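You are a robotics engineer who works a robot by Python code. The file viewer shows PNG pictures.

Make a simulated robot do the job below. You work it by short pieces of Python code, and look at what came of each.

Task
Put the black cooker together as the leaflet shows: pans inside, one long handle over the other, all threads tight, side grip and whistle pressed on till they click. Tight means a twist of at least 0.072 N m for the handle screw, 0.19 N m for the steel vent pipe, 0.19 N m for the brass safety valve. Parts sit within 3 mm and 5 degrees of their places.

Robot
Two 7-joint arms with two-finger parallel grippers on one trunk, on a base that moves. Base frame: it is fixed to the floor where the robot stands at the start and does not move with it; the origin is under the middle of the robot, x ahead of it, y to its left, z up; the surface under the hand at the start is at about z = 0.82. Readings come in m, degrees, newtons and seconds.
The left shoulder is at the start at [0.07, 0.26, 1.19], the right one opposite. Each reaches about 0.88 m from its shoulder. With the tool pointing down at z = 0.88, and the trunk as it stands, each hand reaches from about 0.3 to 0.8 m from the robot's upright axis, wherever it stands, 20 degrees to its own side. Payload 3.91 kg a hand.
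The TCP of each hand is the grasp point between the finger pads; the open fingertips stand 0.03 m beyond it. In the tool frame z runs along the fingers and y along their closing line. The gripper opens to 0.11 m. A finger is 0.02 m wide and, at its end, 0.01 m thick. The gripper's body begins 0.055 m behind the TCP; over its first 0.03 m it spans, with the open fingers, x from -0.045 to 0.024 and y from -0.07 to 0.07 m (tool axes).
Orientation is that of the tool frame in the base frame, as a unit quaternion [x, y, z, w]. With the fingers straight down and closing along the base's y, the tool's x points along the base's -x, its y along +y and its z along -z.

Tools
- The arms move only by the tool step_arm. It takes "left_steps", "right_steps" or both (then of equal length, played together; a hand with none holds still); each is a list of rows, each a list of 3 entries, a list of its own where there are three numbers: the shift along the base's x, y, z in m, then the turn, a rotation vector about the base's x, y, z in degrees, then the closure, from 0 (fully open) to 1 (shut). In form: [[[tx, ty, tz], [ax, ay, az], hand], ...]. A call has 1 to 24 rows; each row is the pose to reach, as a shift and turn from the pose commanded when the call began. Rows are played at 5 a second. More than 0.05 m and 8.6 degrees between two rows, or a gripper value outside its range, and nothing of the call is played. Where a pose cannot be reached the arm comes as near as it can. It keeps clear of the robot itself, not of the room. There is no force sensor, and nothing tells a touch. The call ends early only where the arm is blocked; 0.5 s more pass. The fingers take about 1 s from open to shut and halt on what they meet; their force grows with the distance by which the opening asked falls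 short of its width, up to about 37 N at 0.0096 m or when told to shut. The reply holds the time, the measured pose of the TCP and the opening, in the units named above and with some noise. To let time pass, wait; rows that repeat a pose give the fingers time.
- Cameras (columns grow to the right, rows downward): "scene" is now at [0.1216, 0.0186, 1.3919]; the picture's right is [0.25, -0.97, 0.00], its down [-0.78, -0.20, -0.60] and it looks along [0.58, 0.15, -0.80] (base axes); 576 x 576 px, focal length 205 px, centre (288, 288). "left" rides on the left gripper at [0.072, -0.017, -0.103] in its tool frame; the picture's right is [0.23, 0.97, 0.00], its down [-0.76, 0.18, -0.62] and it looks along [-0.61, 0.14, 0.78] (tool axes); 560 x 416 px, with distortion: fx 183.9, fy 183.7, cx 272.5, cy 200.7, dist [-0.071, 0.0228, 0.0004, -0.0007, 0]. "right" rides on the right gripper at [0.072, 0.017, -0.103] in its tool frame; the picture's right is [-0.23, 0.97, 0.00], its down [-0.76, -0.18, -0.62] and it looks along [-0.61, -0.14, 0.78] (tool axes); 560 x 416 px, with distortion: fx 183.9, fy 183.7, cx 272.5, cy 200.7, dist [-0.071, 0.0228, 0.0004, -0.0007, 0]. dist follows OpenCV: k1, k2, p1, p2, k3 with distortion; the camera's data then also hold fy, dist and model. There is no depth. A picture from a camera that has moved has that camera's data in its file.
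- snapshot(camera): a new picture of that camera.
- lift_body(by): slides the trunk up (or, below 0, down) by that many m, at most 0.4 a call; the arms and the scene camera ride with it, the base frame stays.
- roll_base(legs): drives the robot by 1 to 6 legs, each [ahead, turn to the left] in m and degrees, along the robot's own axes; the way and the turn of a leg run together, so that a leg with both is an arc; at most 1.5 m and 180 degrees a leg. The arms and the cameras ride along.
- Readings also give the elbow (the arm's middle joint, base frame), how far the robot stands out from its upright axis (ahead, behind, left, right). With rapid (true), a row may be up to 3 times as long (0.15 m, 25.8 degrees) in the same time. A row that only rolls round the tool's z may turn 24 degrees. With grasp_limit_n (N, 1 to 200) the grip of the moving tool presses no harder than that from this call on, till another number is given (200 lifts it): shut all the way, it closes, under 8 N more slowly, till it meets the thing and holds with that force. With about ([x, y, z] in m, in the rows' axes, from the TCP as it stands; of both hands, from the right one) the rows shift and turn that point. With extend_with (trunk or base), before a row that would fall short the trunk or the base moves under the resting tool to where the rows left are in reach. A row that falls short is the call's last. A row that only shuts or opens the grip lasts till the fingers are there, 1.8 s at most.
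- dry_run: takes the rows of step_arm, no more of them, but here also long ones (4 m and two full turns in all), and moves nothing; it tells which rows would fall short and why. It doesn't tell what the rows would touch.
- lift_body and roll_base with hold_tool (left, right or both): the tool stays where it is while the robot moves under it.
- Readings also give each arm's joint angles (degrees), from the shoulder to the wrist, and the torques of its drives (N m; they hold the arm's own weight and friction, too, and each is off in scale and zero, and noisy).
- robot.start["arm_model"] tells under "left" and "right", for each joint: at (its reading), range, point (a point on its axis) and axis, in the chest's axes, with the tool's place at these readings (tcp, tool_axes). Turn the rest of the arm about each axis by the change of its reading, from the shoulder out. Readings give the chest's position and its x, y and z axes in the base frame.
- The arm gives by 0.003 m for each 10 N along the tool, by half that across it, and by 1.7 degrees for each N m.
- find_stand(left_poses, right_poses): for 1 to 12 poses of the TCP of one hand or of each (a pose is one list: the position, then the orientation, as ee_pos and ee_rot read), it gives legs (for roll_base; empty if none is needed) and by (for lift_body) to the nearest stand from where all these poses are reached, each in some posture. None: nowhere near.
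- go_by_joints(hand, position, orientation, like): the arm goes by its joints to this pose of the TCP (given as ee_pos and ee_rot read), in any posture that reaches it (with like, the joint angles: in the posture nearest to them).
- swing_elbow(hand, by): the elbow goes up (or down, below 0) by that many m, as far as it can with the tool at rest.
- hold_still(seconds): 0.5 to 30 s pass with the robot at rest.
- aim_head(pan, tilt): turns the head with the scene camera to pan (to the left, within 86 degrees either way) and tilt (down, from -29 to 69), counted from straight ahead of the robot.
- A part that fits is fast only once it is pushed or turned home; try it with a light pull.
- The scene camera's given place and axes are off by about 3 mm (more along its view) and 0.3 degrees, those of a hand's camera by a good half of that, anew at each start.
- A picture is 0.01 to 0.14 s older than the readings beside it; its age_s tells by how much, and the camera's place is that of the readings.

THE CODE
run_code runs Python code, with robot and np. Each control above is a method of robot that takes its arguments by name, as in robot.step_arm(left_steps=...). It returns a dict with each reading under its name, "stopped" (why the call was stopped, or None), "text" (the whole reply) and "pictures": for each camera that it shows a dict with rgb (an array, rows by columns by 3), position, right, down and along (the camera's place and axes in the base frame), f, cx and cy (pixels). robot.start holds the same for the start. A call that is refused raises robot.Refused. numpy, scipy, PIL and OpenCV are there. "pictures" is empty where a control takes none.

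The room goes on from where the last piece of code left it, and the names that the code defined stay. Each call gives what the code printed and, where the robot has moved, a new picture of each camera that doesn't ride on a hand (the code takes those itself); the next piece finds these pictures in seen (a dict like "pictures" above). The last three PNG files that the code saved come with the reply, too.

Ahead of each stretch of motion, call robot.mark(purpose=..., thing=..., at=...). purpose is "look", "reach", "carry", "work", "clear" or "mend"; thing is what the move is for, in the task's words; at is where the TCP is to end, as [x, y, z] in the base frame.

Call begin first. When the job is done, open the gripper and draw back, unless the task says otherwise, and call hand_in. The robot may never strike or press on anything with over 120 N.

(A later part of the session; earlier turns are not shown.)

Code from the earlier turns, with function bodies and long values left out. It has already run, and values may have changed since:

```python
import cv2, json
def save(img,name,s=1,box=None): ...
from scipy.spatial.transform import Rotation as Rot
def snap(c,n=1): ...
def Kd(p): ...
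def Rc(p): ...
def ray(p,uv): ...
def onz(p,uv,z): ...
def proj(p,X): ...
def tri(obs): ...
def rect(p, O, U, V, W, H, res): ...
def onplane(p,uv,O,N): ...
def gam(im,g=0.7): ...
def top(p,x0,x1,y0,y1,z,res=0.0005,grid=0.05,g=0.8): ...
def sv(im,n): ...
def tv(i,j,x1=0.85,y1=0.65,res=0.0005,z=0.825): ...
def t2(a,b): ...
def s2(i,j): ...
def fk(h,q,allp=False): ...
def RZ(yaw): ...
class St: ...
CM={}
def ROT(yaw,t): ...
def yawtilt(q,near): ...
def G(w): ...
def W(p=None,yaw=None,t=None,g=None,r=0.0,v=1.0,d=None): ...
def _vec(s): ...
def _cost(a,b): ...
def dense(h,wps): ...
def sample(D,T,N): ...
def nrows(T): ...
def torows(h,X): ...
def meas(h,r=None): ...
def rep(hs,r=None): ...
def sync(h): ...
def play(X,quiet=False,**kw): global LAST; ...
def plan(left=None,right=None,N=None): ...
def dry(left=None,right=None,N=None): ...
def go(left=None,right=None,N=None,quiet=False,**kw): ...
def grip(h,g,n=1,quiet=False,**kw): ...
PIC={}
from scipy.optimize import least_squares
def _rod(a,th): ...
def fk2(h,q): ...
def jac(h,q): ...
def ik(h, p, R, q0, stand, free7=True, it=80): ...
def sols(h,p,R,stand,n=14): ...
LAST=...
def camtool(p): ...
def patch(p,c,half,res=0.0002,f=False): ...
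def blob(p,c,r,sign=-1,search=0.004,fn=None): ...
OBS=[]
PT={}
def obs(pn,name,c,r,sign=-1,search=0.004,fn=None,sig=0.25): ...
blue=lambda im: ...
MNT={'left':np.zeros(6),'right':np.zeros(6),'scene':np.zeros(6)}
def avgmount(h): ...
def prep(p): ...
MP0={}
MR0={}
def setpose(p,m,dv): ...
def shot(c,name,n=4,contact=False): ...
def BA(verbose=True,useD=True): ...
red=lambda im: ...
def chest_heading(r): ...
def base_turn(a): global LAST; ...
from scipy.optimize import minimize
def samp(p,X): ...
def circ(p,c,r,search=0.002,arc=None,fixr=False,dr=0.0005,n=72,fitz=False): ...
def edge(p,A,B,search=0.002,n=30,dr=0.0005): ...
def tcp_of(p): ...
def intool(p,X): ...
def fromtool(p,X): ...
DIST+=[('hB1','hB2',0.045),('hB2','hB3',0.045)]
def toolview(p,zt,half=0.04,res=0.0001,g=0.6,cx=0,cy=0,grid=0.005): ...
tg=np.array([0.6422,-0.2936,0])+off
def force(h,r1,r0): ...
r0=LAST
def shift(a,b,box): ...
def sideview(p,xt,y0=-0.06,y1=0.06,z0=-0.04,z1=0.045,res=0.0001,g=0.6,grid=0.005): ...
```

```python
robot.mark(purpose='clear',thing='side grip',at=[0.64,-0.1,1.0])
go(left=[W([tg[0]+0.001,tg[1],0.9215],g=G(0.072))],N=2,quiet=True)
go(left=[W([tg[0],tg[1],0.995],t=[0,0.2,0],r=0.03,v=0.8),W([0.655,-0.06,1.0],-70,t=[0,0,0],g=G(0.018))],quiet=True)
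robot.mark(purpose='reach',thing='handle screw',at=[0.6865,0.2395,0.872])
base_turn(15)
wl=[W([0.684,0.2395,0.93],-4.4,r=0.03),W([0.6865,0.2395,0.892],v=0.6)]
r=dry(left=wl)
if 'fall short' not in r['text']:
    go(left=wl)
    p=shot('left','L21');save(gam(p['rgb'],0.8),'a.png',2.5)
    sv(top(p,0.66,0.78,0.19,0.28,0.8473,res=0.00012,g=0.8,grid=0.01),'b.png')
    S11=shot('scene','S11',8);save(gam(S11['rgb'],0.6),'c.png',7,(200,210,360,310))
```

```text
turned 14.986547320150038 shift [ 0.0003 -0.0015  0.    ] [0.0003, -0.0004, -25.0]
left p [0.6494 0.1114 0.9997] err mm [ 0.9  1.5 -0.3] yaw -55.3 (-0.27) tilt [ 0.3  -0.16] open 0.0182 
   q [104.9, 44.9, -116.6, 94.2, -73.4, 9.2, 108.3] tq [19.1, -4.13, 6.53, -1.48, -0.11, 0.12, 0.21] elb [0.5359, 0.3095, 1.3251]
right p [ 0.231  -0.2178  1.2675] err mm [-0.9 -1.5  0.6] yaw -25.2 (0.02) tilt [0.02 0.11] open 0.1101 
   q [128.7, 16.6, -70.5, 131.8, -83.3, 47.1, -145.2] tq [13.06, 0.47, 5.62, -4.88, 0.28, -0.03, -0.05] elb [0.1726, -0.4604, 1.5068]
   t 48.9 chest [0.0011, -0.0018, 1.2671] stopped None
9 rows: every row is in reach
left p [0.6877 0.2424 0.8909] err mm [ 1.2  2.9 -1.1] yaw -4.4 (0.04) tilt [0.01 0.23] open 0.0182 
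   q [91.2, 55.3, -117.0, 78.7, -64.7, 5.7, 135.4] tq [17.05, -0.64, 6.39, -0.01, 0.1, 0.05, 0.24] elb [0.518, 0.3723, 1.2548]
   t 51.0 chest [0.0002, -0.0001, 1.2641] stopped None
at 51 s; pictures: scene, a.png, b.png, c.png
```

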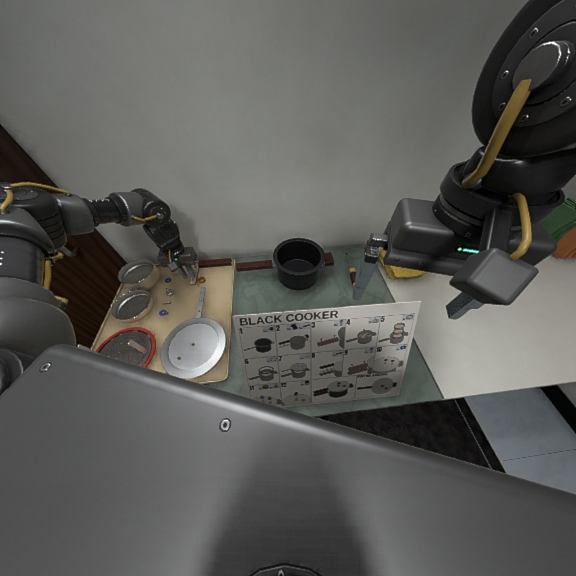

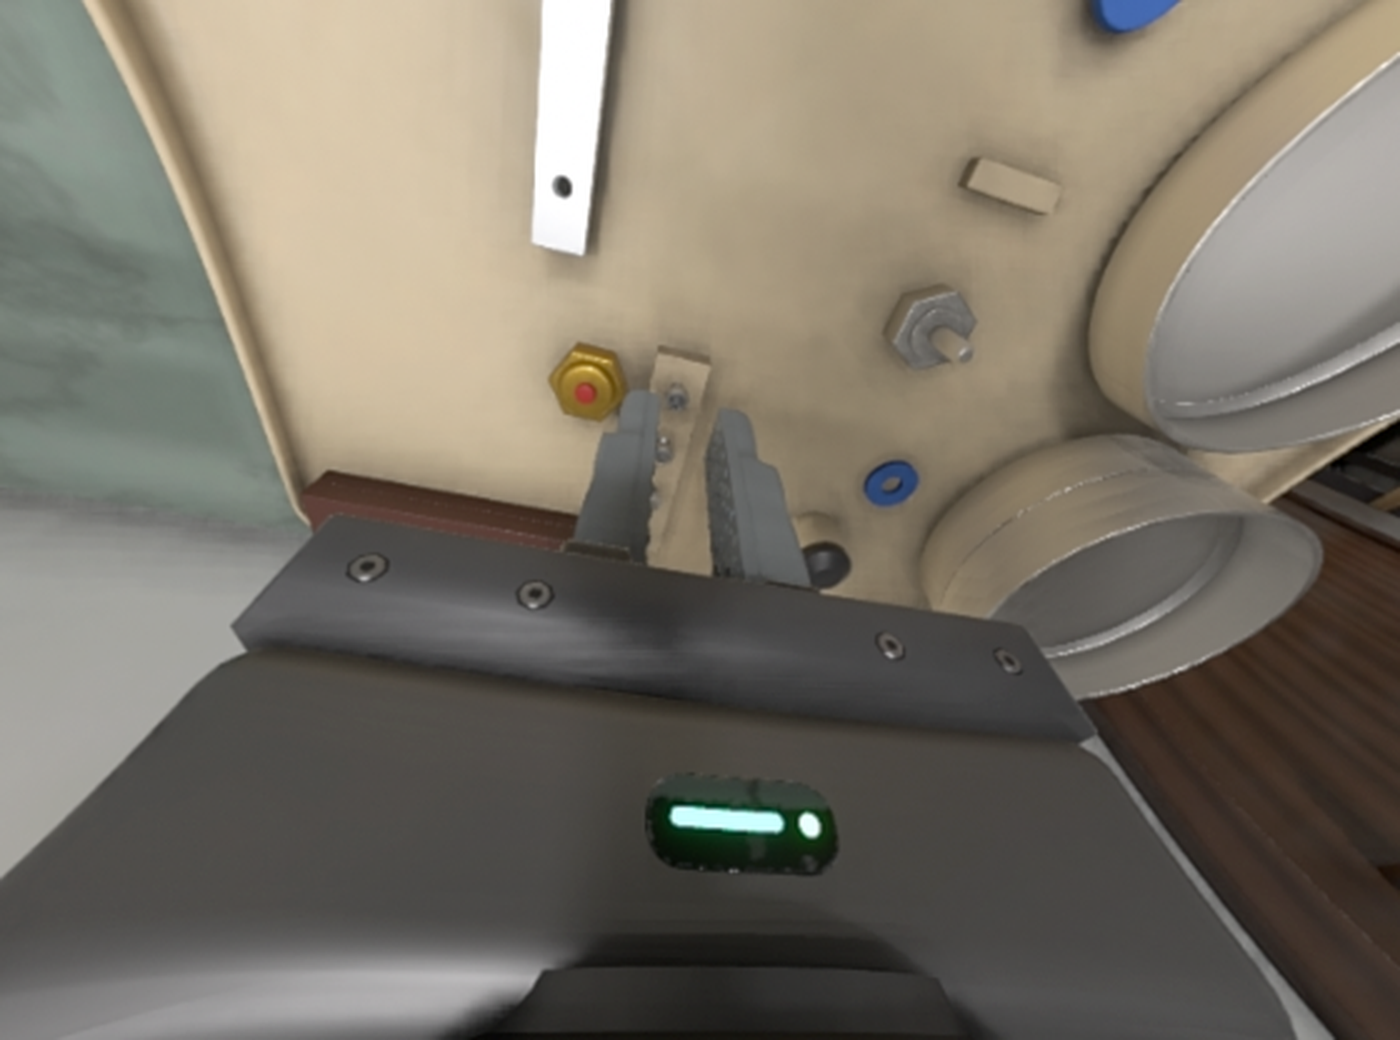

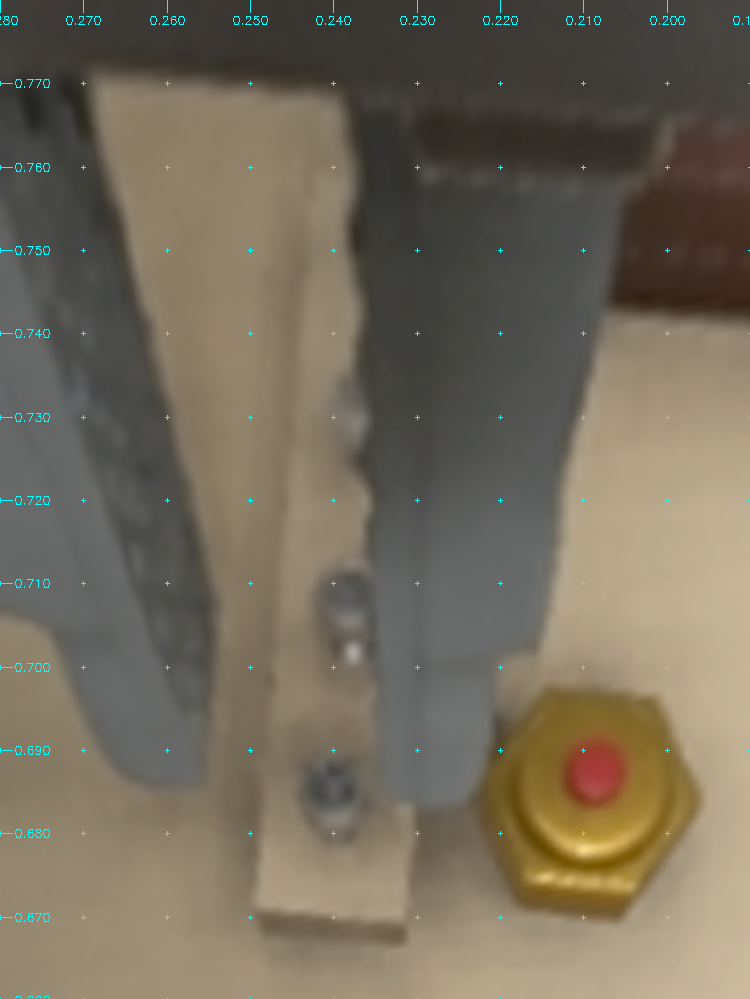

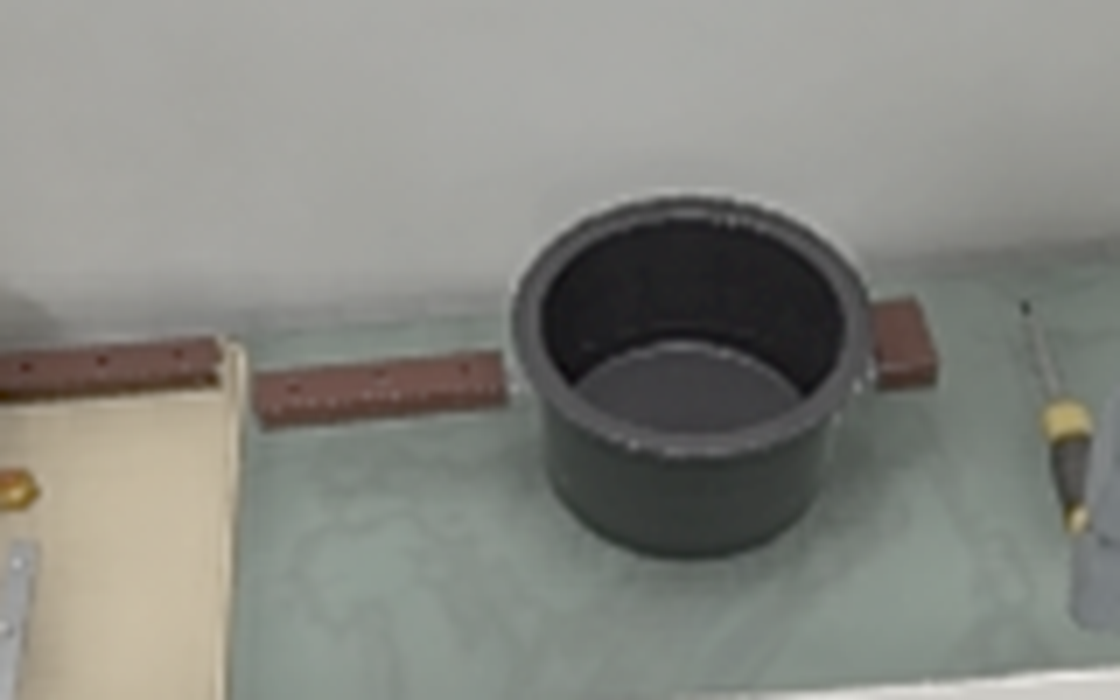

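```python
p3=PIC['L3'];TOOLOBS=[]
for n,r in [('hA1',.003),('hA2',.0035),('hA3',.003)]: TOOLOBS.append(('left',proj(p3,circ(p3,PT[n],r)[0])[0],0.0131))
p=PIC['L15'];TOOLOBS.append(('left',proj(p,fromtool(p,[0.0128,0.0006,0.0337]))[0],0.0337))
def toolres(m):
    out=[]
    for c,uv,z in TOOLOBS:
        q=dict(PIC['L3' if c=='left' else 'R0']);R=(Rot.from_rotvec(m[c][3:])*MR0[c]).as_matrix();q['position']=MP0[c]+m[c][:3];q['right'],q['down'],q['along']=R.T
        out.append(onz(q,uv,z)[1]/0.0002)
    return out
ACTIVE=None
def BA(verbose=True,show=None):
    pn=sorted({o[0] for o in OBS});xs=sorted({o[1] for o in OBS});cams=['left','right','scene']
    byp={n:[o for o in OBS if o[0]==n] for n in pn}
    x0=np.r_[np.concatenate([MNT[c] for c in cams]),np.concatenate([PIC[n]['dv'] for n in pn]),np.concatenate([PT[x] for x in xs])]*1e3
    def un(x):
        x=x/1e3;return {c:x[6*i:6*i+6] for i,c in enumerate(cams)},{n:x[18+6*i:24+6*i] for i,n in enumerate(pn)},{n:x[18+6*len(pn)+3*i:21+6*len(pn)+3*i] for i,n in enumerate(xs)}
    cache={}
    def f(x,det=False):
        m,dv,X=un(x);r=[];D={}
        for c in cams: r.append(m[c]/(np.r_[[.002]*3,[.004]*3] if c!='scene' else np.r_[[.004]*3,[.006]*3]))
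        for n in pn:
            p=PIC[n];P=np.array([X[o[1]] for o in byp[n]]);key=(n,m[p['cam']].tobytes(),dv[n].tobytes(),P.tobytes())
            if det or key not in cache:
                setpose(p,m[p['cam']],dv[n]);e=proj(p,P)-np.array([o[2] for o in byp[n]]);D[n]=e
                cache[key]=np.r_[dv[n]/(np.r_[[.0008]*3,[.0012]*3] if p['cam']!='scene' else np.r_[[.001]*3,[.002]*3]),(e/np.array([o[3] for o in byp[n]])[:,None]).ravel()]
            r.append(cache[key])
        for a,b,d in DIST:
            if a in X and b in X: r.append([(np.linalg.norm(X[a]-X[b])-d)/0.0002])
        for g in LEVEL:
            z=[X[a][2] for a in g if a in X]
            if len(z)>1: r.append((np.array(z)-np.mean(z))/0.0002)
        for n in xs: r.append((X[n]-PT[n])/0.02)
        k=('t',x[:12].tobytes())
        if k not in cache: cache[k]=toolres(m)
        r.append(cache[k])
        return D if det else np.concatenate(r)
    s=least_squares(f,x0,loss='soft_l1',f_scale=2.,max_nfev=15);m,dv,X=un(s.x);D=f(s.x,True)
    MNT.update(m);PT.update(X)
    for n in pn: PIC[n]['dv']=dv[n]
    for p in PIC.values(): setpose(p,MNT[p['cam']],p['dv'])
    if verbose:
        print('cost %.1f'%s.cost,{c:np.round(m[c]*1e3,2) for c in cams})
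        for n in pn:
            bad=[(o[1],np.round(e,1)) for o,e in zip(byp[n],D[n]) if np.abs(e).max()>3*o[3]]
            if show is None or n in show or bad: print(n,'dv',np.round(dv[n]*1e3,2),'rms px %.2f'%np.sqrt((D[n]**2).mean()),bad)
LEVEL=[('hA1','hA2','hA3','hB1','hB2','hB3'),('pt1','pt3'),('s1','s2','s3','s4'),('HA1','HA2','HA3')]
def obsc(pn,name,c,r,sig=0.25,**kw):
    X,rr,s=circ(PIC[pn],c,r,**kw);OBS[:]=[o for o in OBS if not(o[0]==pn and o[1]==name)];OBS.append((pn,name,proj(PIC[pn],X)[0],sig));PT.setdefault(name,np.array(c,float));return np.round(X,4),round(rr,4),round(s,2)
OBS[:]=[o for o in OBS if o[1] not in('s1','lt3')];PT['s1']=np.array([0.6865,0.2395,0.8473])
for pn in ['L1','L2','L9','L11','L12','L13','L21']: print(pn,obsc(pn,'lt3',PT['lt3'],.0026,search=0.003),obs(pn,'valve',PT['valve'],.004,1,fn=red))
print(obsc('L2','s1',PT['s1'],.004),obsc('L1','s1',PT['s1'],.004,sig=.4),obs('L11','s1',PT['s1'],.003,sig=0.5),obs('L21','s1',PT['s1'],.003,search=0.003,sig=0.5))
for n in ['hB1','hB2','hB3']: obs('L11',n,PT[n],.003)
for pn in ['L0','L9','L11','L21']: print(obsc(pn,'w2',(0.718,0.343,0.828),.0115,search=0.004))
BA();print(PT)
p=PIC['L21'];print(tcp_of(p),CM['left']['p'],intool(p,PT['s1']))
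```

```text
L1 (array([0.6277, 0.1979, 0.841 ]), np.float64(0.0019), np.float64(4.76)) (array([0.6903, 0.2064, 0.8432]), np.float32(25.834408))
L2 (array([0.6277, 0.1979, 0.841 ]), np.float64(0.0026), np.float64(5.39)) (array([0.6903, 0.2066, 0.8432]), np.float32(36.89847))
L9 (array([0.6276, 0.1979, 0.841 ]), np.float64(0.0025), np.float64(4.98)) (array([0.6902, 0.2066, 0.8432]), np.float32(29.280266))
L11 (array([0.6263, 0.1985, 0.841 ]), np.float64(0.0028), np.float64(5.36)) (array([0.6891, 0.2069, 0.8432]), np.float32(34.951035))
L12 (array([0.6275, 0.1968, 0.841 ]), np.float64(0.0026), np.float64(5.37)) (array([0.6906, 0.2055, 0.8432]), np.float32(25.271046))
L13 (array([0.6283, 0.1986, 0.841 ]), np.float64(0.0027), np.float64(5.94)) (array([0.6911, 0.2074, 0.8432]), np.float32(22.007069))
L21 (array([0.6277, 0.199 , 0.841 ]), np.float64(0.0026), np.float64(6.29)) (array([0.6896, 0.2077, 0.8432]), np.float32(34.26063))
(array([0.6861, 0.2395, 0.8473]), np.float64(0.0037), np.float64(5.63)) (array([0.6862, 0.2395, 0.8473]), np.float64(0.0039), np.float64(2.9)) (array([0.6852, 0.2392, 0.8473]), np.float32(17.819431)) (array([0.6857, 0.2411, 0.8473]), np.float32(14.2571335))
(array([0.7196, 0.3426, 0.828 ]), np.float64(0.0121), np.float64(2.26))
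(array([0.7202, 0.3451, 0.828 ]), np.float64(0.0118), np.float64(2.5))
(array([0.7197, 0.3463, 0.828 ]), np.float64(0.0121), np.float64(3.14))
(array([0.7205, 0.3442, 0.828 ]), np.float64(0.0118), np.float64(2.48))
cost 16.2 {'left': array([-0.92, -1.32,  0.51, -0.74, -0.3 , -1.  ]), 'right': array([-0.,  0.,  0.,  0.,  0.,  0.]), 'scene': array([ 0.91, -1.22, -0.86,  3.  ,  1.68,  0.74])}
L0 dv [-0.13  0.79  0.05  0.49  0.02  0.29] rms px 0.14 []
L1 dv [ 0.37 -0.37  0.05 -0.22 -0.2  -0.51] rms px 0.16 []
L11 dv [ 1.   -0.12 -0.44  0.11  0.    0.47] rms px 0.15 []
L12 dv [ 0.13  0.69 -0.44  0.05 -0.03  0.04] rms px 0.07 []
L13 dv [-0.58 -1.17 -0.27 -0.06  0.03 -0.36] rms px 0.10 []
L2 dv [-0.1   0.03  0.37  0.09  0.44  0.53] rms px 0.10 []
L21 dv [-0.27 -0.56  0.76 -0.03  0.02  0.3 ] rms px 0.32 []
L4 dv [-0.24  0.54 -0.05  0.15  0.09  0.22] rms px 0.03 []
L9 dv [-0.09  0.1  -0.04 -0.4   0.04 -0.66] rms px 0.12 []
S0 dv [ 0.03 -0.03  0.07  0.05 -0.23 -0.14] rms px 0.18 []
S1 dv [ 0.01 -0.02  0.02 -0.07 -0.11 -0.03] rms px 0.11 []
{'hA1': array([0.5503, 0.2655, 0.8461]), 'hA2': array([0.5951, 0.2619, 0.8463]), 'hA3': array([0.64  , 0.2581, 0.8463]), 'lt1': array([0.5379, 0.2054, 0.841 ]), 'w1': array([0.5614, 0.3347, 0.8335]), 'pt3': array([0.6683, 0.0345, 0.8971]), 'pt1': array([ 0.6612, -0.0552,  0.8971]), 'lt3': array([0.6275, 0.1978, 0.8407]), 'valve': array([0.6903, 0.2065, 0.8424]), 's1': array([0.6863, 0.2394, 0.846 ]), 'stc': array([0.4137, 0.2167, 0.8431]), 'sto': array([0.3774, 0.2551, 0.8448]), 'hB1': array([0.7743, 0.1989, 0.8463]), 'hB2': array([0.7708, 0.1539, 0.8462]), 'hB3': array([0.7669, 0.1091, 0.8462]), 'w2': array([0.7199, 0.3428, 0.8294])}
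[0.6878 0.2416 0.8914] [0.6865 0.2395 0.892 ] [ 0.0012 -0.0022  0.0454]
at 51 s; pictures: none, as the robot has not moved
```

```python
def aim(p,X): return p['cmd']['p']+(np.array(X,float)-tcp_of(p))
a=aim(PIC['L21'],[0.6863,0.2394,0.8712])
go(left=[W([a[0],a[1],0.882],r=0.004,v=0.3),W(a,v=0.2)])
p=shot('left','L22');A=toolview(p,0.025,half=0.02,res=0.00006,g=0.8)
grip('left',1.0)
p=shot('left','L23',contact=True);B=toolview(p,0.025,half=0.02,res=0.00006,g=0.8)
sv(np.hstack([A,B]),'a.png')
```

```text
left p [0.688  0.2399 0.8712] err mm [ 3.   2.6 -0.6] yaw -4.4 (0.04) tilt [0.   0.11] open 0.0182 
   q [88.4, 54.4, -116.8, 77.2, -62.5, 5.1, 135.2] tq [17.54, -1.08, 5.42, -0.43, 0.06, 0.13, 0.11] elb [0.518, 0.3663, 1.2428]
   t 51.8 chest [0.0, 0.0003, 1.2641] stopped None
left p [0.6867 0.2396 0.8708] err mm [ 1.7  2.3 -1. ] yaw -4.4 (0.04) tilt [0.   0.11] open 0.0079 
   q [88.4, 54.5, -116.8, 77.5, -62.4, 5.0, 135.3] tq [17.42, -0.65, 6.09, -0.79, 0.0, 0.19, 0.22] elb [0.5207, 0.3672, 1.2445]
   t 52.6 chest [0.0, -0.0, 1.2641] stopped None
at 53 s; pictures: scene, a.png
```

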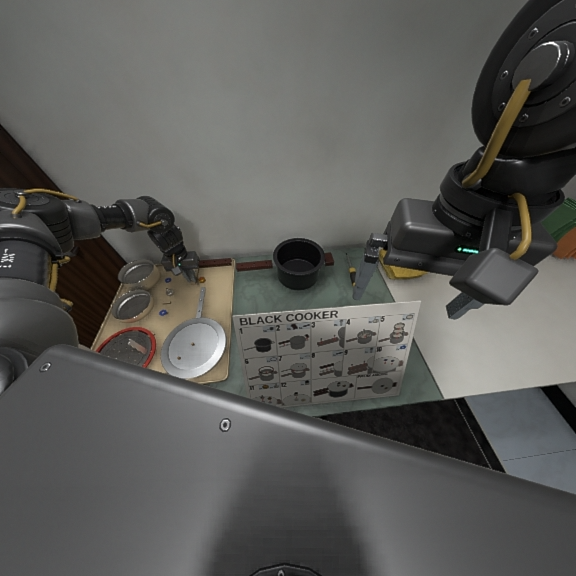

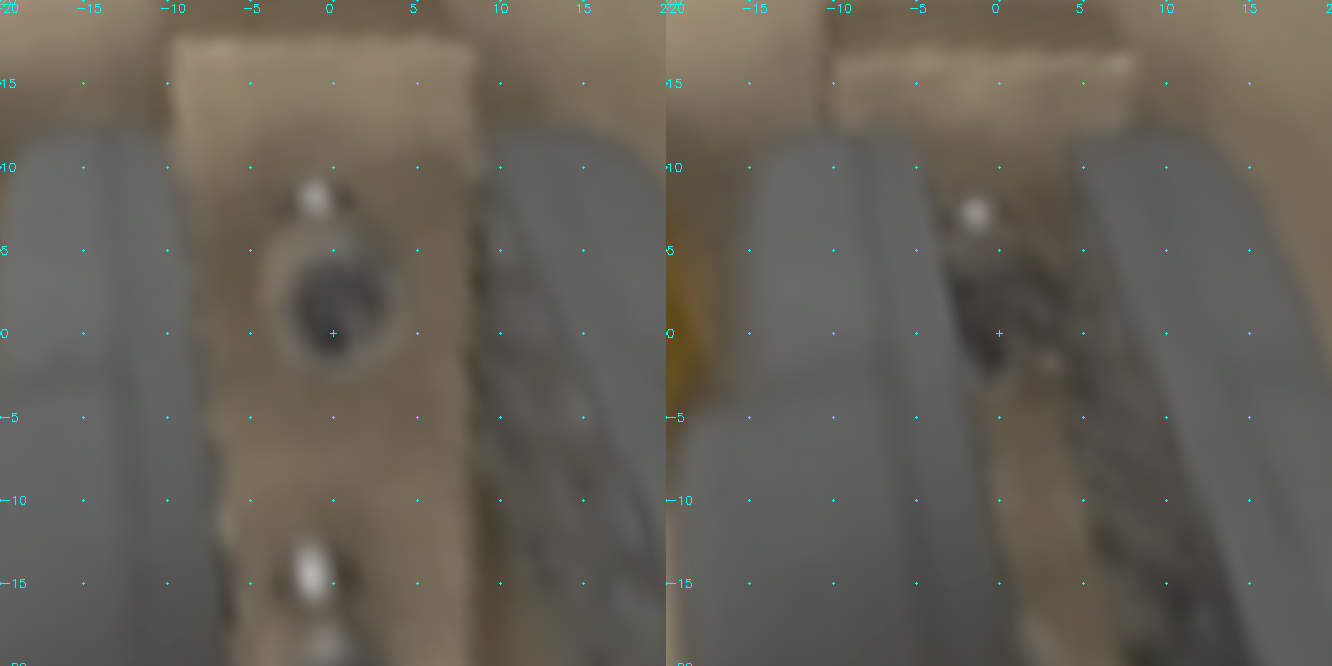

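```python
robot.mark(purpose='carry',thing='handle screw',at=[0.6688,0.0344,0.945])
PT['HA3']=np.array([0.6688,0.0344,0.907]);PT['HA2']=np.array([0.6655,-0.0103,0.907]);PT['HA1']=np.array([0.6619,-0.0552,0.907]);DIST+=[('HA1','HA2',0.045),('HA2','HA3',0.045)]
c=CM['left']['p'];o=np.array([-0.0013,-0.002,0.0005])
wl=[W([c[0],c[1],0.90],v=0.35,r=0.005),W([c[0],c[1]-0.02,0.985],r=0.04),W(o+[0.6688,0.0344,0.985],r=0.02),W(o+[0.6688,0.0344,0.968],v=0.4)]
r=dry(left=wl)
if 'fall short' not in r['text']:
    go(left=wl)
    p=shot('left','L24');save(gam(p['rgb'],0.7),'a.png',6,(170,80,400,240))
    sv(np.hstack([toolview(p,0.025,half=0.02,res=0.00006,g=0.6),toolview(p,0.045,half=0.02,res=0.00006,g=0.6)]),'b.png')
```

```text
10 rows: every row is in reach
left p [0.6702 0.0346 0.9676] err mm [ 2.7  2.2 -0.9] yaw -4.4 (0.04) tilt [0.   0.11] open 0.0079 
   q [97.5, 33.2, -112.7, 80.5, -72.6, 9.3, 158.3] tq [22.01, -2.91, 6.35, -1.02, 0.08, 0.21, 0.17] elb [0.5532, 0.2305, 1.2962]
   t 55.1 chest [-0.0007, 0.0006, 1.2663] stopped None
at 55 s; pictures: scene, a.png, b.png
```

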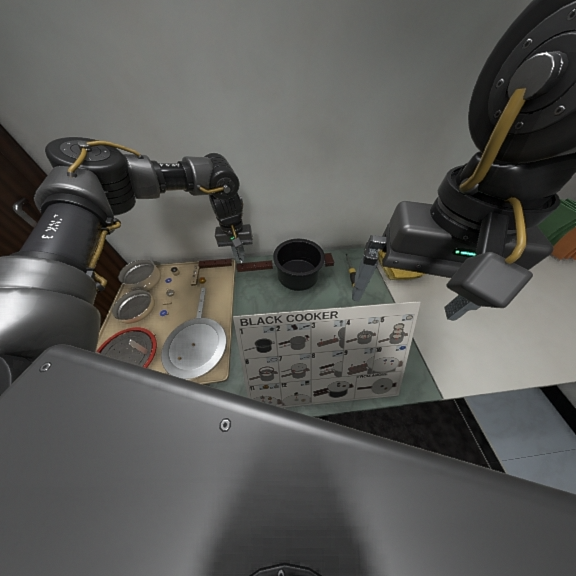

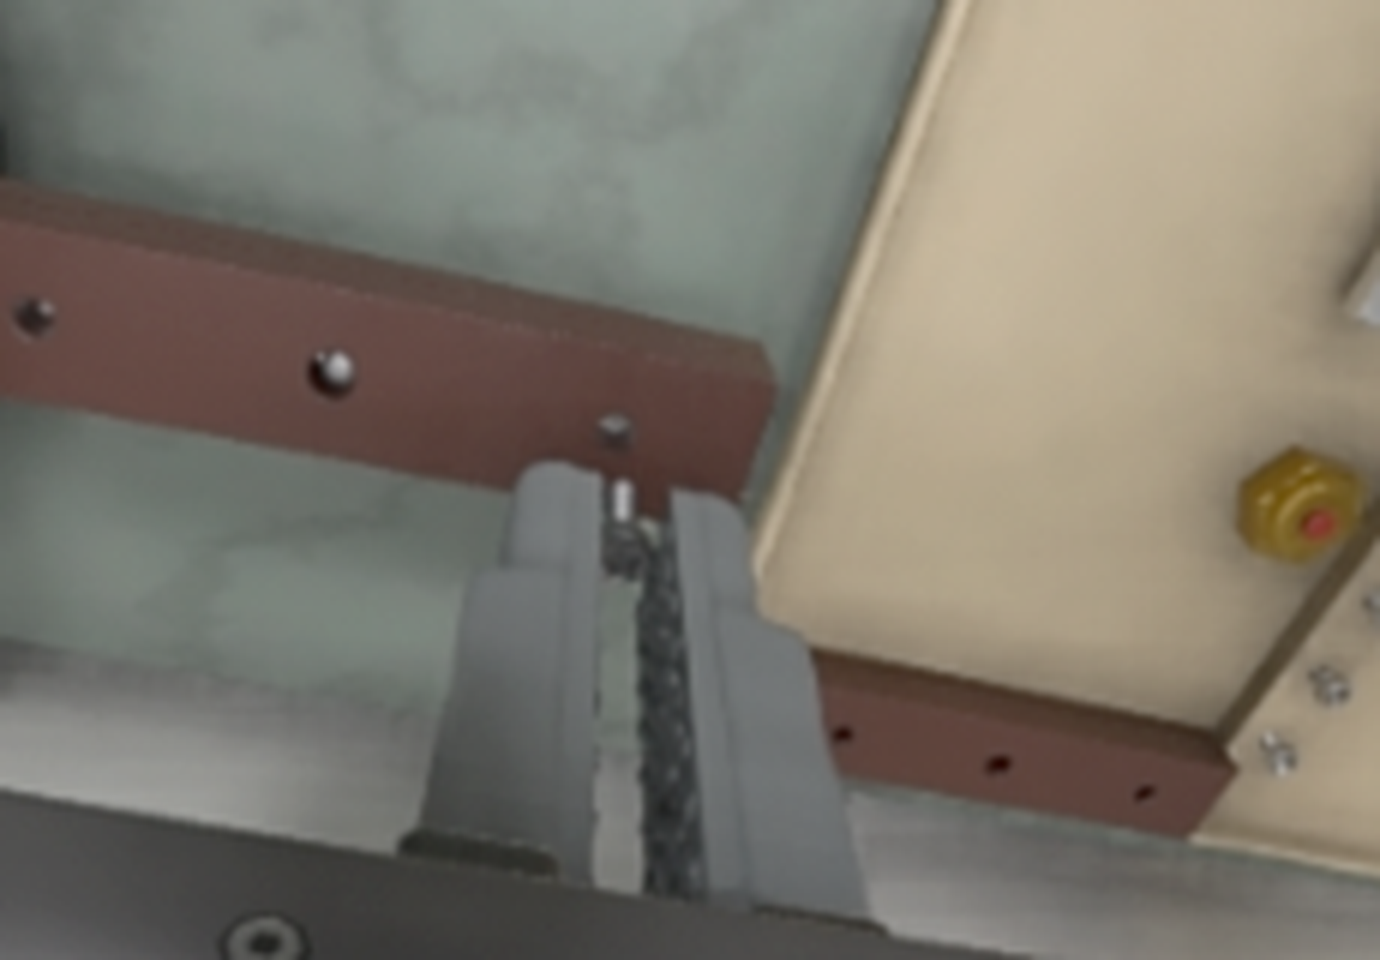

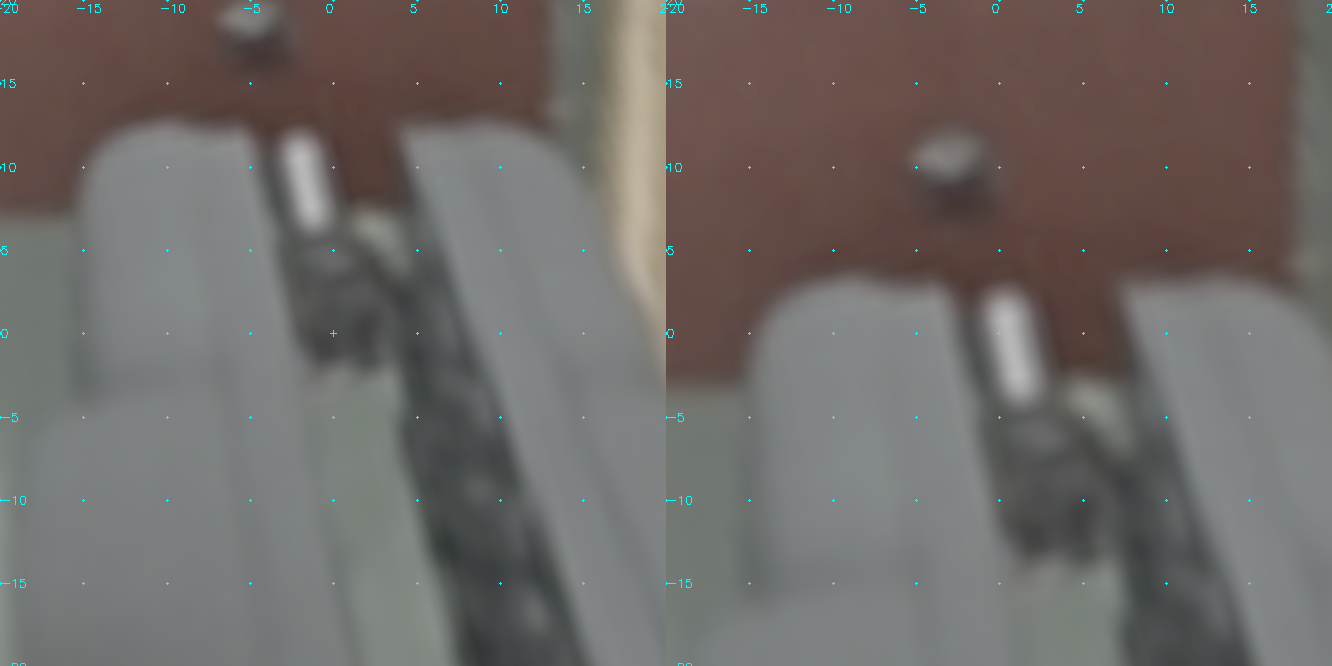

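```python
for pn in ['L8','L9','L24']:
    for n,r in [('HA3',.0031),('HA2',.0036),('HA1',.0031)]:
        if (pn,n) in [('L9','HA1'),('L8','HA1')]: continue
        print(pn,n,obsc(pn,n,PT[n],r,search=0.003,fixr=True,sig=0.3))
for n in ['hB1','hB2','hB3']: obs('L24',n,PT[n],.003)
obs('L24','valve',PT['valve'],.004,1,fn=red);obsc('L5','pt3',PT['pt3'],.0026,search=0.003)
BA(show=['L24','L8']);p=PIC['L24'];print([PT[n] for n in ['HA1','HA2','HA3','pt1','pt3']],tcp_of(p),intool(p,PT['HA3']))
sv(top(p,0.65,0.69,-0.07,0.05,PT['HA3'][2],res=0.0001,g=0.6,grid=0.01),'a.png')
```

```text
L8 HA3 (array([0.668 , 0.0344, 0.907 ]), 0.0031, np.float64(2.63))
L8 HA2 (array([ 0.665 , -0.0099,  0.907 ]), 0.0036, np.float64(2.95))
L9 HA3 (array([0.6683, 0.0337, 0.907 ]), 0.0031, np.float64(3.3))
L9 HA2 (array([ 0.6652, -0.0107,  0.907 ]), 0.0036, np.float64(3.79))
L24 HA3 (array([0.6677, 0.0331, 0.907 ]), 0.0031, np.float64(1.9))
L24 HA2 (array([ 0.6647, -0.011 ,  0.907 ]), 0.0036, np.float64(3.16))
L24 HA1 (array([ 0.6615, -0.0555,  0.907 ]), 0.0031, np.float64(2.25))
cost 20.8 {'left': array([-1.1 , -1.23,  0.86, -0.55,  0.31, -0.88]), 'right': array([ 0.,  0.,  0., -0., -0., -0.]), 'scene': array([ 0.87, -1.13, -0.77,  2.78,  1.69,  0.73])}
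L24 dv [-0.37  0.11  0.37 -0.19  0.47  0.88] rms px 0.13 []
L8 dv [ 0.04 -0.48  0.12 -0.   -0.   -0.02] rms px 0.02 []
[array([ 0.6618, -0.0562,  0.9054]), array([ 0.6652, -0.0113,  0.9054]), array([0.6683, 0.0335, 0.9054]), array([ 0.661 , -0.0546,  0.897 ]), array([0.6681, 0.0351, 0.897 ])] [0.6701 0.0345 0.9681] [ 0.0016 -0.0011  0.0627]
at 55 s; pictures: a.png
```

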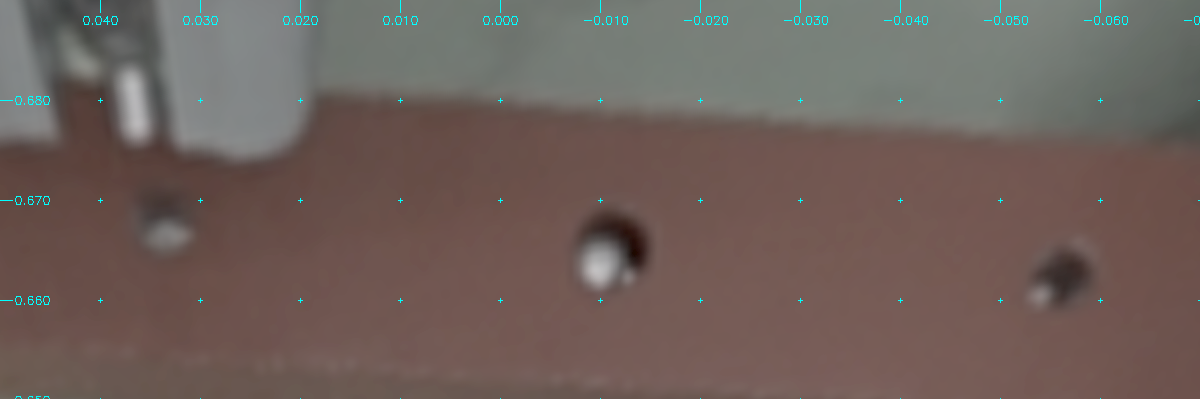

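```python
p=PIC['L24'];a=aim(p,[0.6690,0.0341,0.9415]);r0=LAST
go(left=[W([a[0],a[1],0.958],r=0.004,v=0.2),W(a,v=0.12)]);print('F',force('left',LAST,r0))
p=shot('left','L25',contact=True)
sv(np.hstack([toolview(PIC['L24'],0.025,half=0.02,res=0.00006,g=0.6),toolview(p,0.025,half=0.02,res=0.00006,g=0.6)]),'b.png')
```

```text
left p [0.6677 0.0348 0.944 ] err mm [1.3 2.8 2.1] yaw -4.4 (0.04) tilt [0.01 0.23] open 0.0079 
   q [96.2, 32.5, -115.4, 80.1, -69.1, 9.0, 158.9] tq [21.64, -2.05, 6.19, -0.96, 0.13, 0.01, 0.22] elb [0.554, 0.228, 1.2863]
   t 56.6 chest [0.0005, -0.0001, 1.2624] stopped None
F [ 0.3555  0.9344 -0.475 ]
at 57 s; pictures: scene, b.png
```

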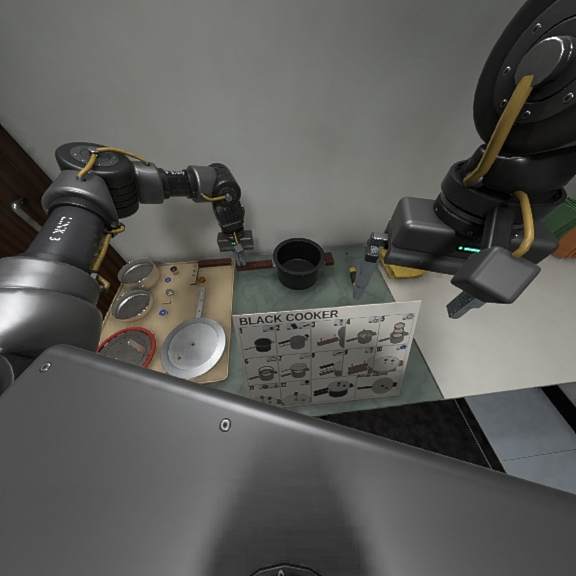

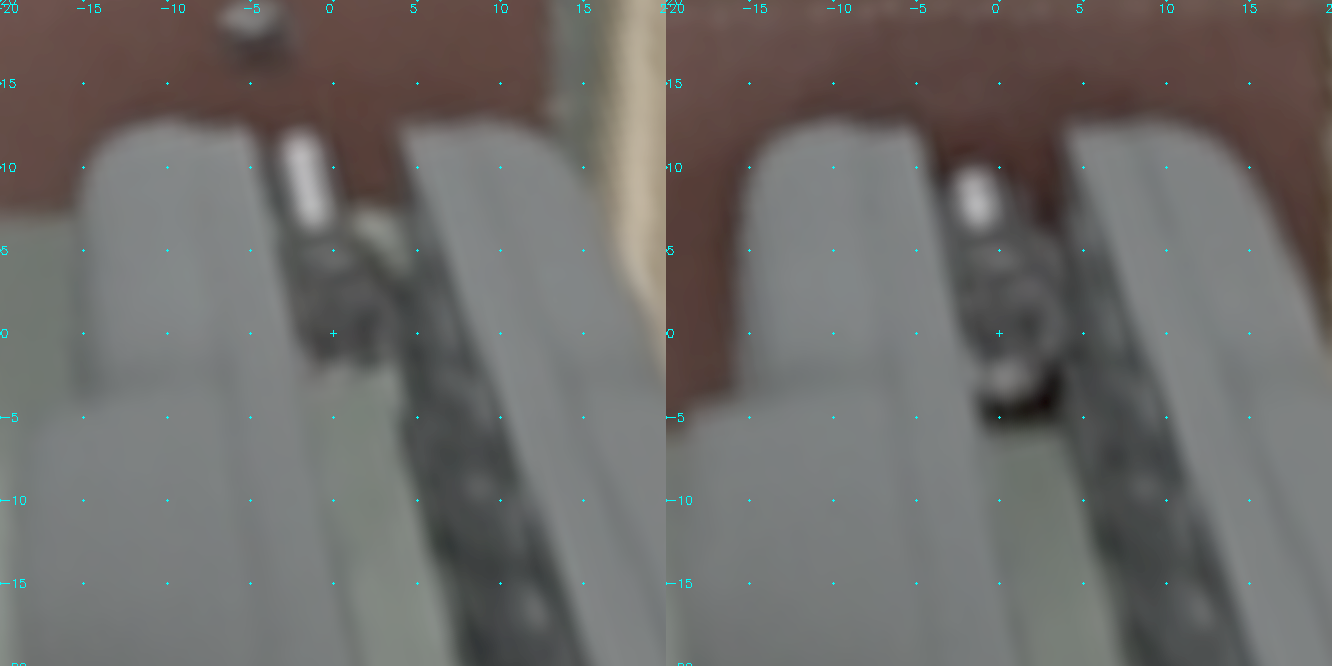

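```python
def hidden(p,X,w=None):
    # points hidden by the fingers or the gripper body, from the camera's view
    h=p['cam'];w=p['read'][h+'_opening'] if w is None else w
    c=intool(p,p['position']);T=intool(p,X);m=np.zeros(len(T),bool)
    for z in np.arange(-0.055,0.0311,0.004):
        s=(z-c[2])/(T[:,2]-c[2]);Q=c+(T-c)*s[:,None];th=0.0115 if z>0.002 else 0.017
        m|=(s<1)&(s>0)&(np.abs(Q[:,0])<0.012)&(np.abs(Q[:,1])>w/2-0.0015)&(np.abs(Q[:,1])<w/2+th)
    s=(-0.055-c[2])/(T[:,2]-c[2]);Q=c+(T-c)*s[:,None];m|=(Q[:,0]<0.0145)&(np.abs(Q[:,1])<0.08)
    uv=proj(p,X);return m|(uv[:,0]<3)|(uv[:,0]>556)|(uv[:,1]<3)|(uv[:,1]>412)
def ring(c,r,n=24):
    a=np.linspace(0,2*np.pi,n,endpoint=False);E=np.stack([np.cos(a),np.sin(a),0*a],1);return np.array(c)+E*r,E
def seg(A,B,n):
    A=np.array(A,float);B=np.array(B,float);u=(B-A)/np.linalg.norm(B-A);return A+np.outer(np.linspace(0.04,0.96,n),B-A),np.tile(np.cross([0,0,1],u),(n,1))
def handle_model(c,ang,holes=(0,1,2)):
    u=np.array([np.cos(np.radians(ang)),np.sin(np.radians(ang)),0]);v=np.cross([0,0,1],u);c=np.array(c);L=0.068;Wd=0.014
    M=[ring(c+u*0.045*(k-1),[.0031,.0036,.0031][k],30) for k in holes]
    M+=[seg(c-u*L+v*Wd,c+u*L+v*Wd,50),seg(c-u*L-v*Wd,c+u*L-v*Wd,50),seg(c+u*L-v*Wd,c+u*L+v*Wd,25),seg(c-u*L-v*Wd,c-u*L+v*Wd,25)]
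    return np.vstack([m[0] for m in M]),np.vstack([m[1] for m in M])
def fitmodel(p,M,dr=0.0006,yaw=True,dof=(1,1,1),search=0.002):
    X,N=M;k=~hidden(p,X);X=X[k];N=N[k];c=X.mean(0);dof=np.r_[dof,yaw]*1.
    def sc(x,dr=dr):
        x=x*dof;R=Rot.from_euler('z',x[3]*0.7,degrees=True);Y=R.apply(X-c)+c+x[:3]*1e-3
        return -np.sqrt(np.linalg.norm(samp(p,Y+N*dr)-samp(p,Y-N*dr),axis=1)+0.3).mean()+1e-4*(x**2).sum()
    g=np.linspace(-search,search,5)*1e3;x0=np.array(min((sc(np.array([i,j,l,0]),dr*1.6),i,j,l) for i in g for j in g for l in (g[1:4] if dof[2] else [0]))[1:]+(0,))
    for d in (dr*1.6,dr):
        s=minimize(sc,x0,args=(d,),method='Nelder-Mead',options=dict(xatol=0.02,fatol=1e-5,initial_simplex=np.vstack([x0,x0+np.eye(4)*0.6])));x0=s.x*dof
    R=Rot.from_euler('z',x0[3]*0.7,degrees=True)
    return (lambda Y:R.apply(np.array(Y)-c)+c+x0[:3]*1e-3),x0[3]*0.7,-s.fun,len(X)
HAng=85.8
for pn,holes in [('L8',(0,1,2)),('L9',(0,1,2)),('L24',(0,1,2)),('L25',(0,1))]:
    T,dy,s,n=fitmodel(PIC[pn],handle_model(PT['HA2'],HAng,holes));print(pn,T(PT['HA3']),round(dy,2),round(s,2),n,'hole in tool',intool(PIC[pn],T(PT['HA3'])),'cmd z',PIC[pn]['cmd']['p'][2])
```

```text
L8 [0.6683 0.0337 0.9058] -0.32 2.79 240 hole in tool [ 0.0442 -0.0005  0.0137] cmd z 0.9195
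L9 [0.6683 0.0329 0.9049] 0.2 3.1 156 hole in tool [ 0.0271 -0.1164  0.0441] cmd z 0.95
L24 [0.6679 0.0336 0.9052] 0.45 2.34 221 hole in tool [ 0.002  -0.001   0.0628] cmd z 0.9684999999999999
L25 [0.6667 0.035  0.9073] 0.4 2.6 182 hole in tool [0.0013 0.0005 0.0364] cmd z 0.9419238677507861
at 57 s; pictures: none, as the robot has not moved
```

```python
NS=[25]
def look(cam='left',contact=False,n=4):
    NS[0]+=1;nm=cam[0].upper()+str(NS[0]);p=shot(cam,nm,n,contact);p['name']=nm;return p
def holerel(p,hole='HA3',c='HA2',holes=(0,1),ang=None):
    T,dy,s,n=fitmodel(p,handle_model(PT[c],ang or HAng+0.2,holes),search=0.0025);X=T(PT[hole]);v=X-tcp_of(p)
    print(p['name'] if 'name' in p else '','hole-tcp (base mm)',np.round(v*1e3,1),'tool',np.round(intool(p,X)*1e3,1),'score %.2f n %d dy %.2f'%(s,n,dy),'cmd',p['cmd']['p']);return v
r0=LAST
go(left=[W(d=[0,0.0002,-0.0025],v=0.05)]);print('F',force('left',LAST,r0))
p=look(contact=True);holerel(p);sv(toolview(p,0.025,half=0.02,res=0.00006,g=0.6),'a.png')
```

```text
left p [0.6679 0.0328 0.9397] err mm [1.5 0.6 0.3] yaw -4.5 (-0.07) tilt [-0.11  0.  ] open 0.0079 
   q [95.9, 32.6, -115.4, 80.1, -68.9, 8.7, 158.9] tq [21.26, -2.4, 6.1, 0.08, -0.1, 0.35, 0.31] elb [0.5542, 0.2275, 1.2821]
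   t 57.5 chest [0.0005, -0.0002, 1.2624] stopped None
F [-3.0168  0.3001  0.9154]
L26 hole-tcp (base mm) [  0.2  -0.  -33.4] tool [-0.2  0.  33.4] score 2.62 n 185 dy -0.25 cmd [0.6664 0.0322 0.9394]
at 58 s; pictures: scene, a.png
```

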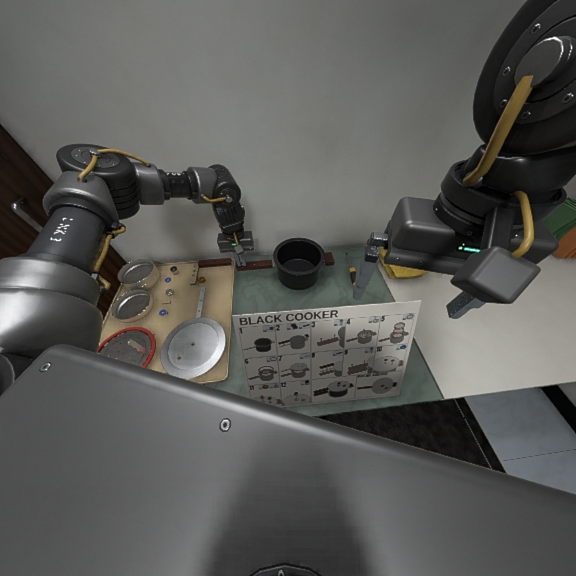

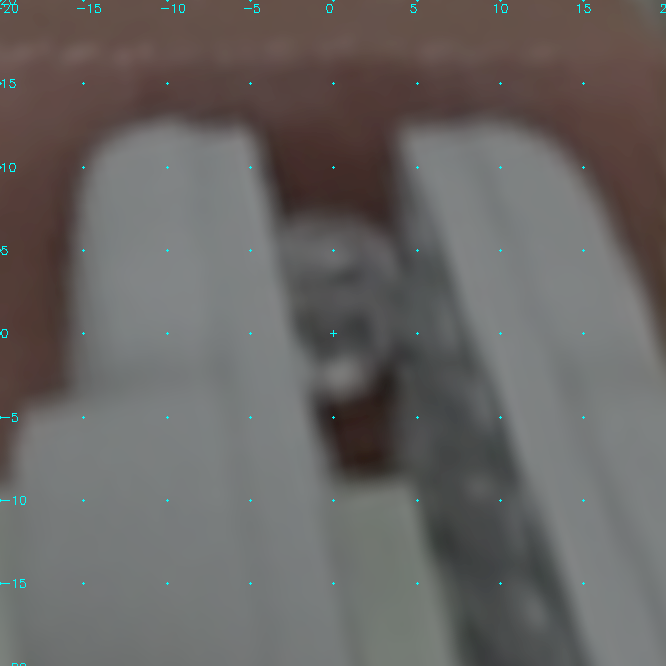

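```python
go(left=[W(d=[-0.0006,0,-0.0015],v=0.05)]);print('F',force('left',LAST,r0))
p=look(contact=True);holerel(p);sv(toolview(p,0.025,half=0.02,res=0.00006,g=0.6),'a.png')
print(shift(PIC['L26'],p,(180,100,250,160)),shift(PIC['L25'],PIC['L26'],(180,100,250,160)))
```

```text
left p [0.6679 0.0328 0.9396] err mm [2.1 0.6 1.7] yaw -4.5 (-0.07) tilt [-0.11  0.  ] open 0.0079 
   q [95.9, 32.6, -115.3, 80.2, -68.9, 8.7, 159.0] tq [20.21, -1.65, 6.14, 0.02, 0.07, 0.44, 0.25] elb [0.5542, 0.2275, 1.2821]
   t 57.8 chest [0.0005, -0.0002, 1.2624] stopped None
F [-2.574   0.6472 -0.8016]
L27 hole-tcp (base mm) [  0.6  -0.  -33.4] tool [-0.7  0.1 33.3] score 2.65 n 185 dy -0.57 cmd [0.6658 0.0322 0.9379]
[-0.02  0.02] [-1.69  2.24]
at 58 s; pictures: scene, a.png
```

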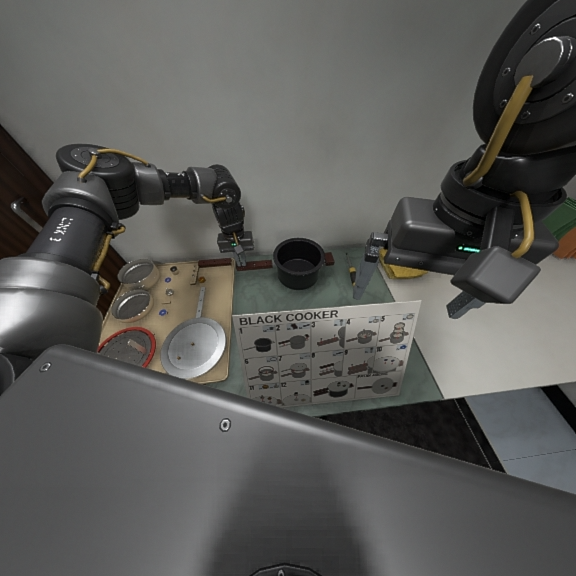

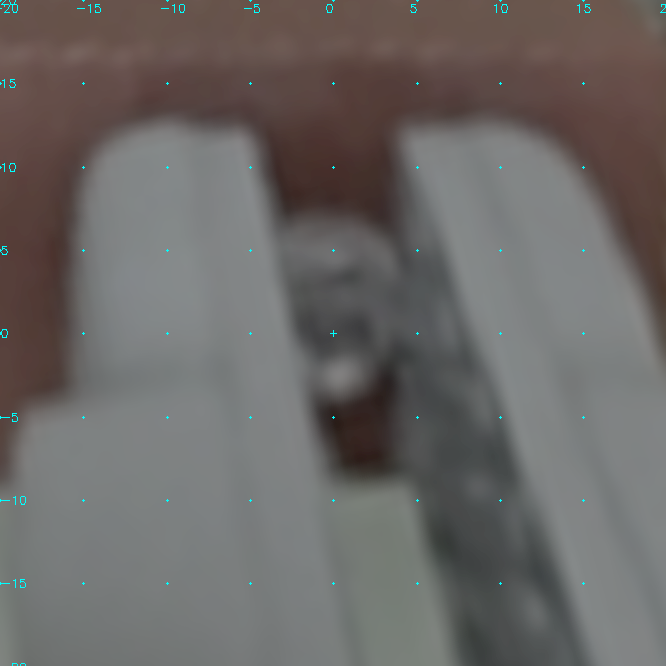

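```python
def rollrows(h,dyaw,d=(0,0,0),g=None,step=23.0,start=None):
    v0=_vec(CM[h]) if start is None else start;N=nrows(np.array([abs(dyaw)/step*1.02]));D=np.array([v0,v0.copy()]);D[1,3]+=dyaw;D[1,:3]+=d
    if g is not None: D[1,7]=g
    return sample(D,np.array([0,1.]),N)
def roll(h,dyaw,d=(0,0,0),quiet=False,step=23.0,**kw): return play({h:rollrows(h,dyaw,d,step=step)},quiet,**kw)
robot.mark(purpose='work',thing='handle screw',at=[0.668,0.034,0.937])
r=robot.dry_run(left_steps=torows('left',rollrows('left',-315)));print(r['text'])
try: roll('left',-315,d=(0.0003,0,-0.0004))
except robot.Refused as e:
    print('refused',e); roll('left',-315)
print('F',force('left',LAST,r0))
p=look(contact=True);holerel(p);save(gam(p['rgb'],0.7),'a.png',6,(170,80,400,240))
```

```text
left hand would fall short: row 10, 11, 12, 13, 14, 15, 16 (row 10: joint 5, 7 at its end (1 is at the shoulder); short by 0.002 m and 138.0 degrees; another posture of the arm reaches the last pose; with extend_with the robot looks for a place from which the rows are in reach)
left p [0.6677 0.0333 0.9384] err mm [1.6 1.1 0.9] yaw -319.9 (-0.47) tilt [0.18 0.19] open 0.0079 
   q [101.8, 29.3, -129.6, 82.3, -58.0, 14.6, -151.0] tq [20.7, -2.94, 4.26, -0.91, 0.26, 0.18, 0.23] elb [0.5492, 0.2078, 1.316]
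   t 61.4 chest [-0.0016, -0.0006, 1.2647] stopped None
F [ 0.3117  0.0893 -2.8941]
L28 hole-tcp (base mm) [  0.5   0.2 -33.2] tool [-0.5 -0.4 33.2] score 2.75 n 161 dy -0.89 cmd [0.6661 0.0322 0.9375]
at 61 s; pictures: scene, a.png
```

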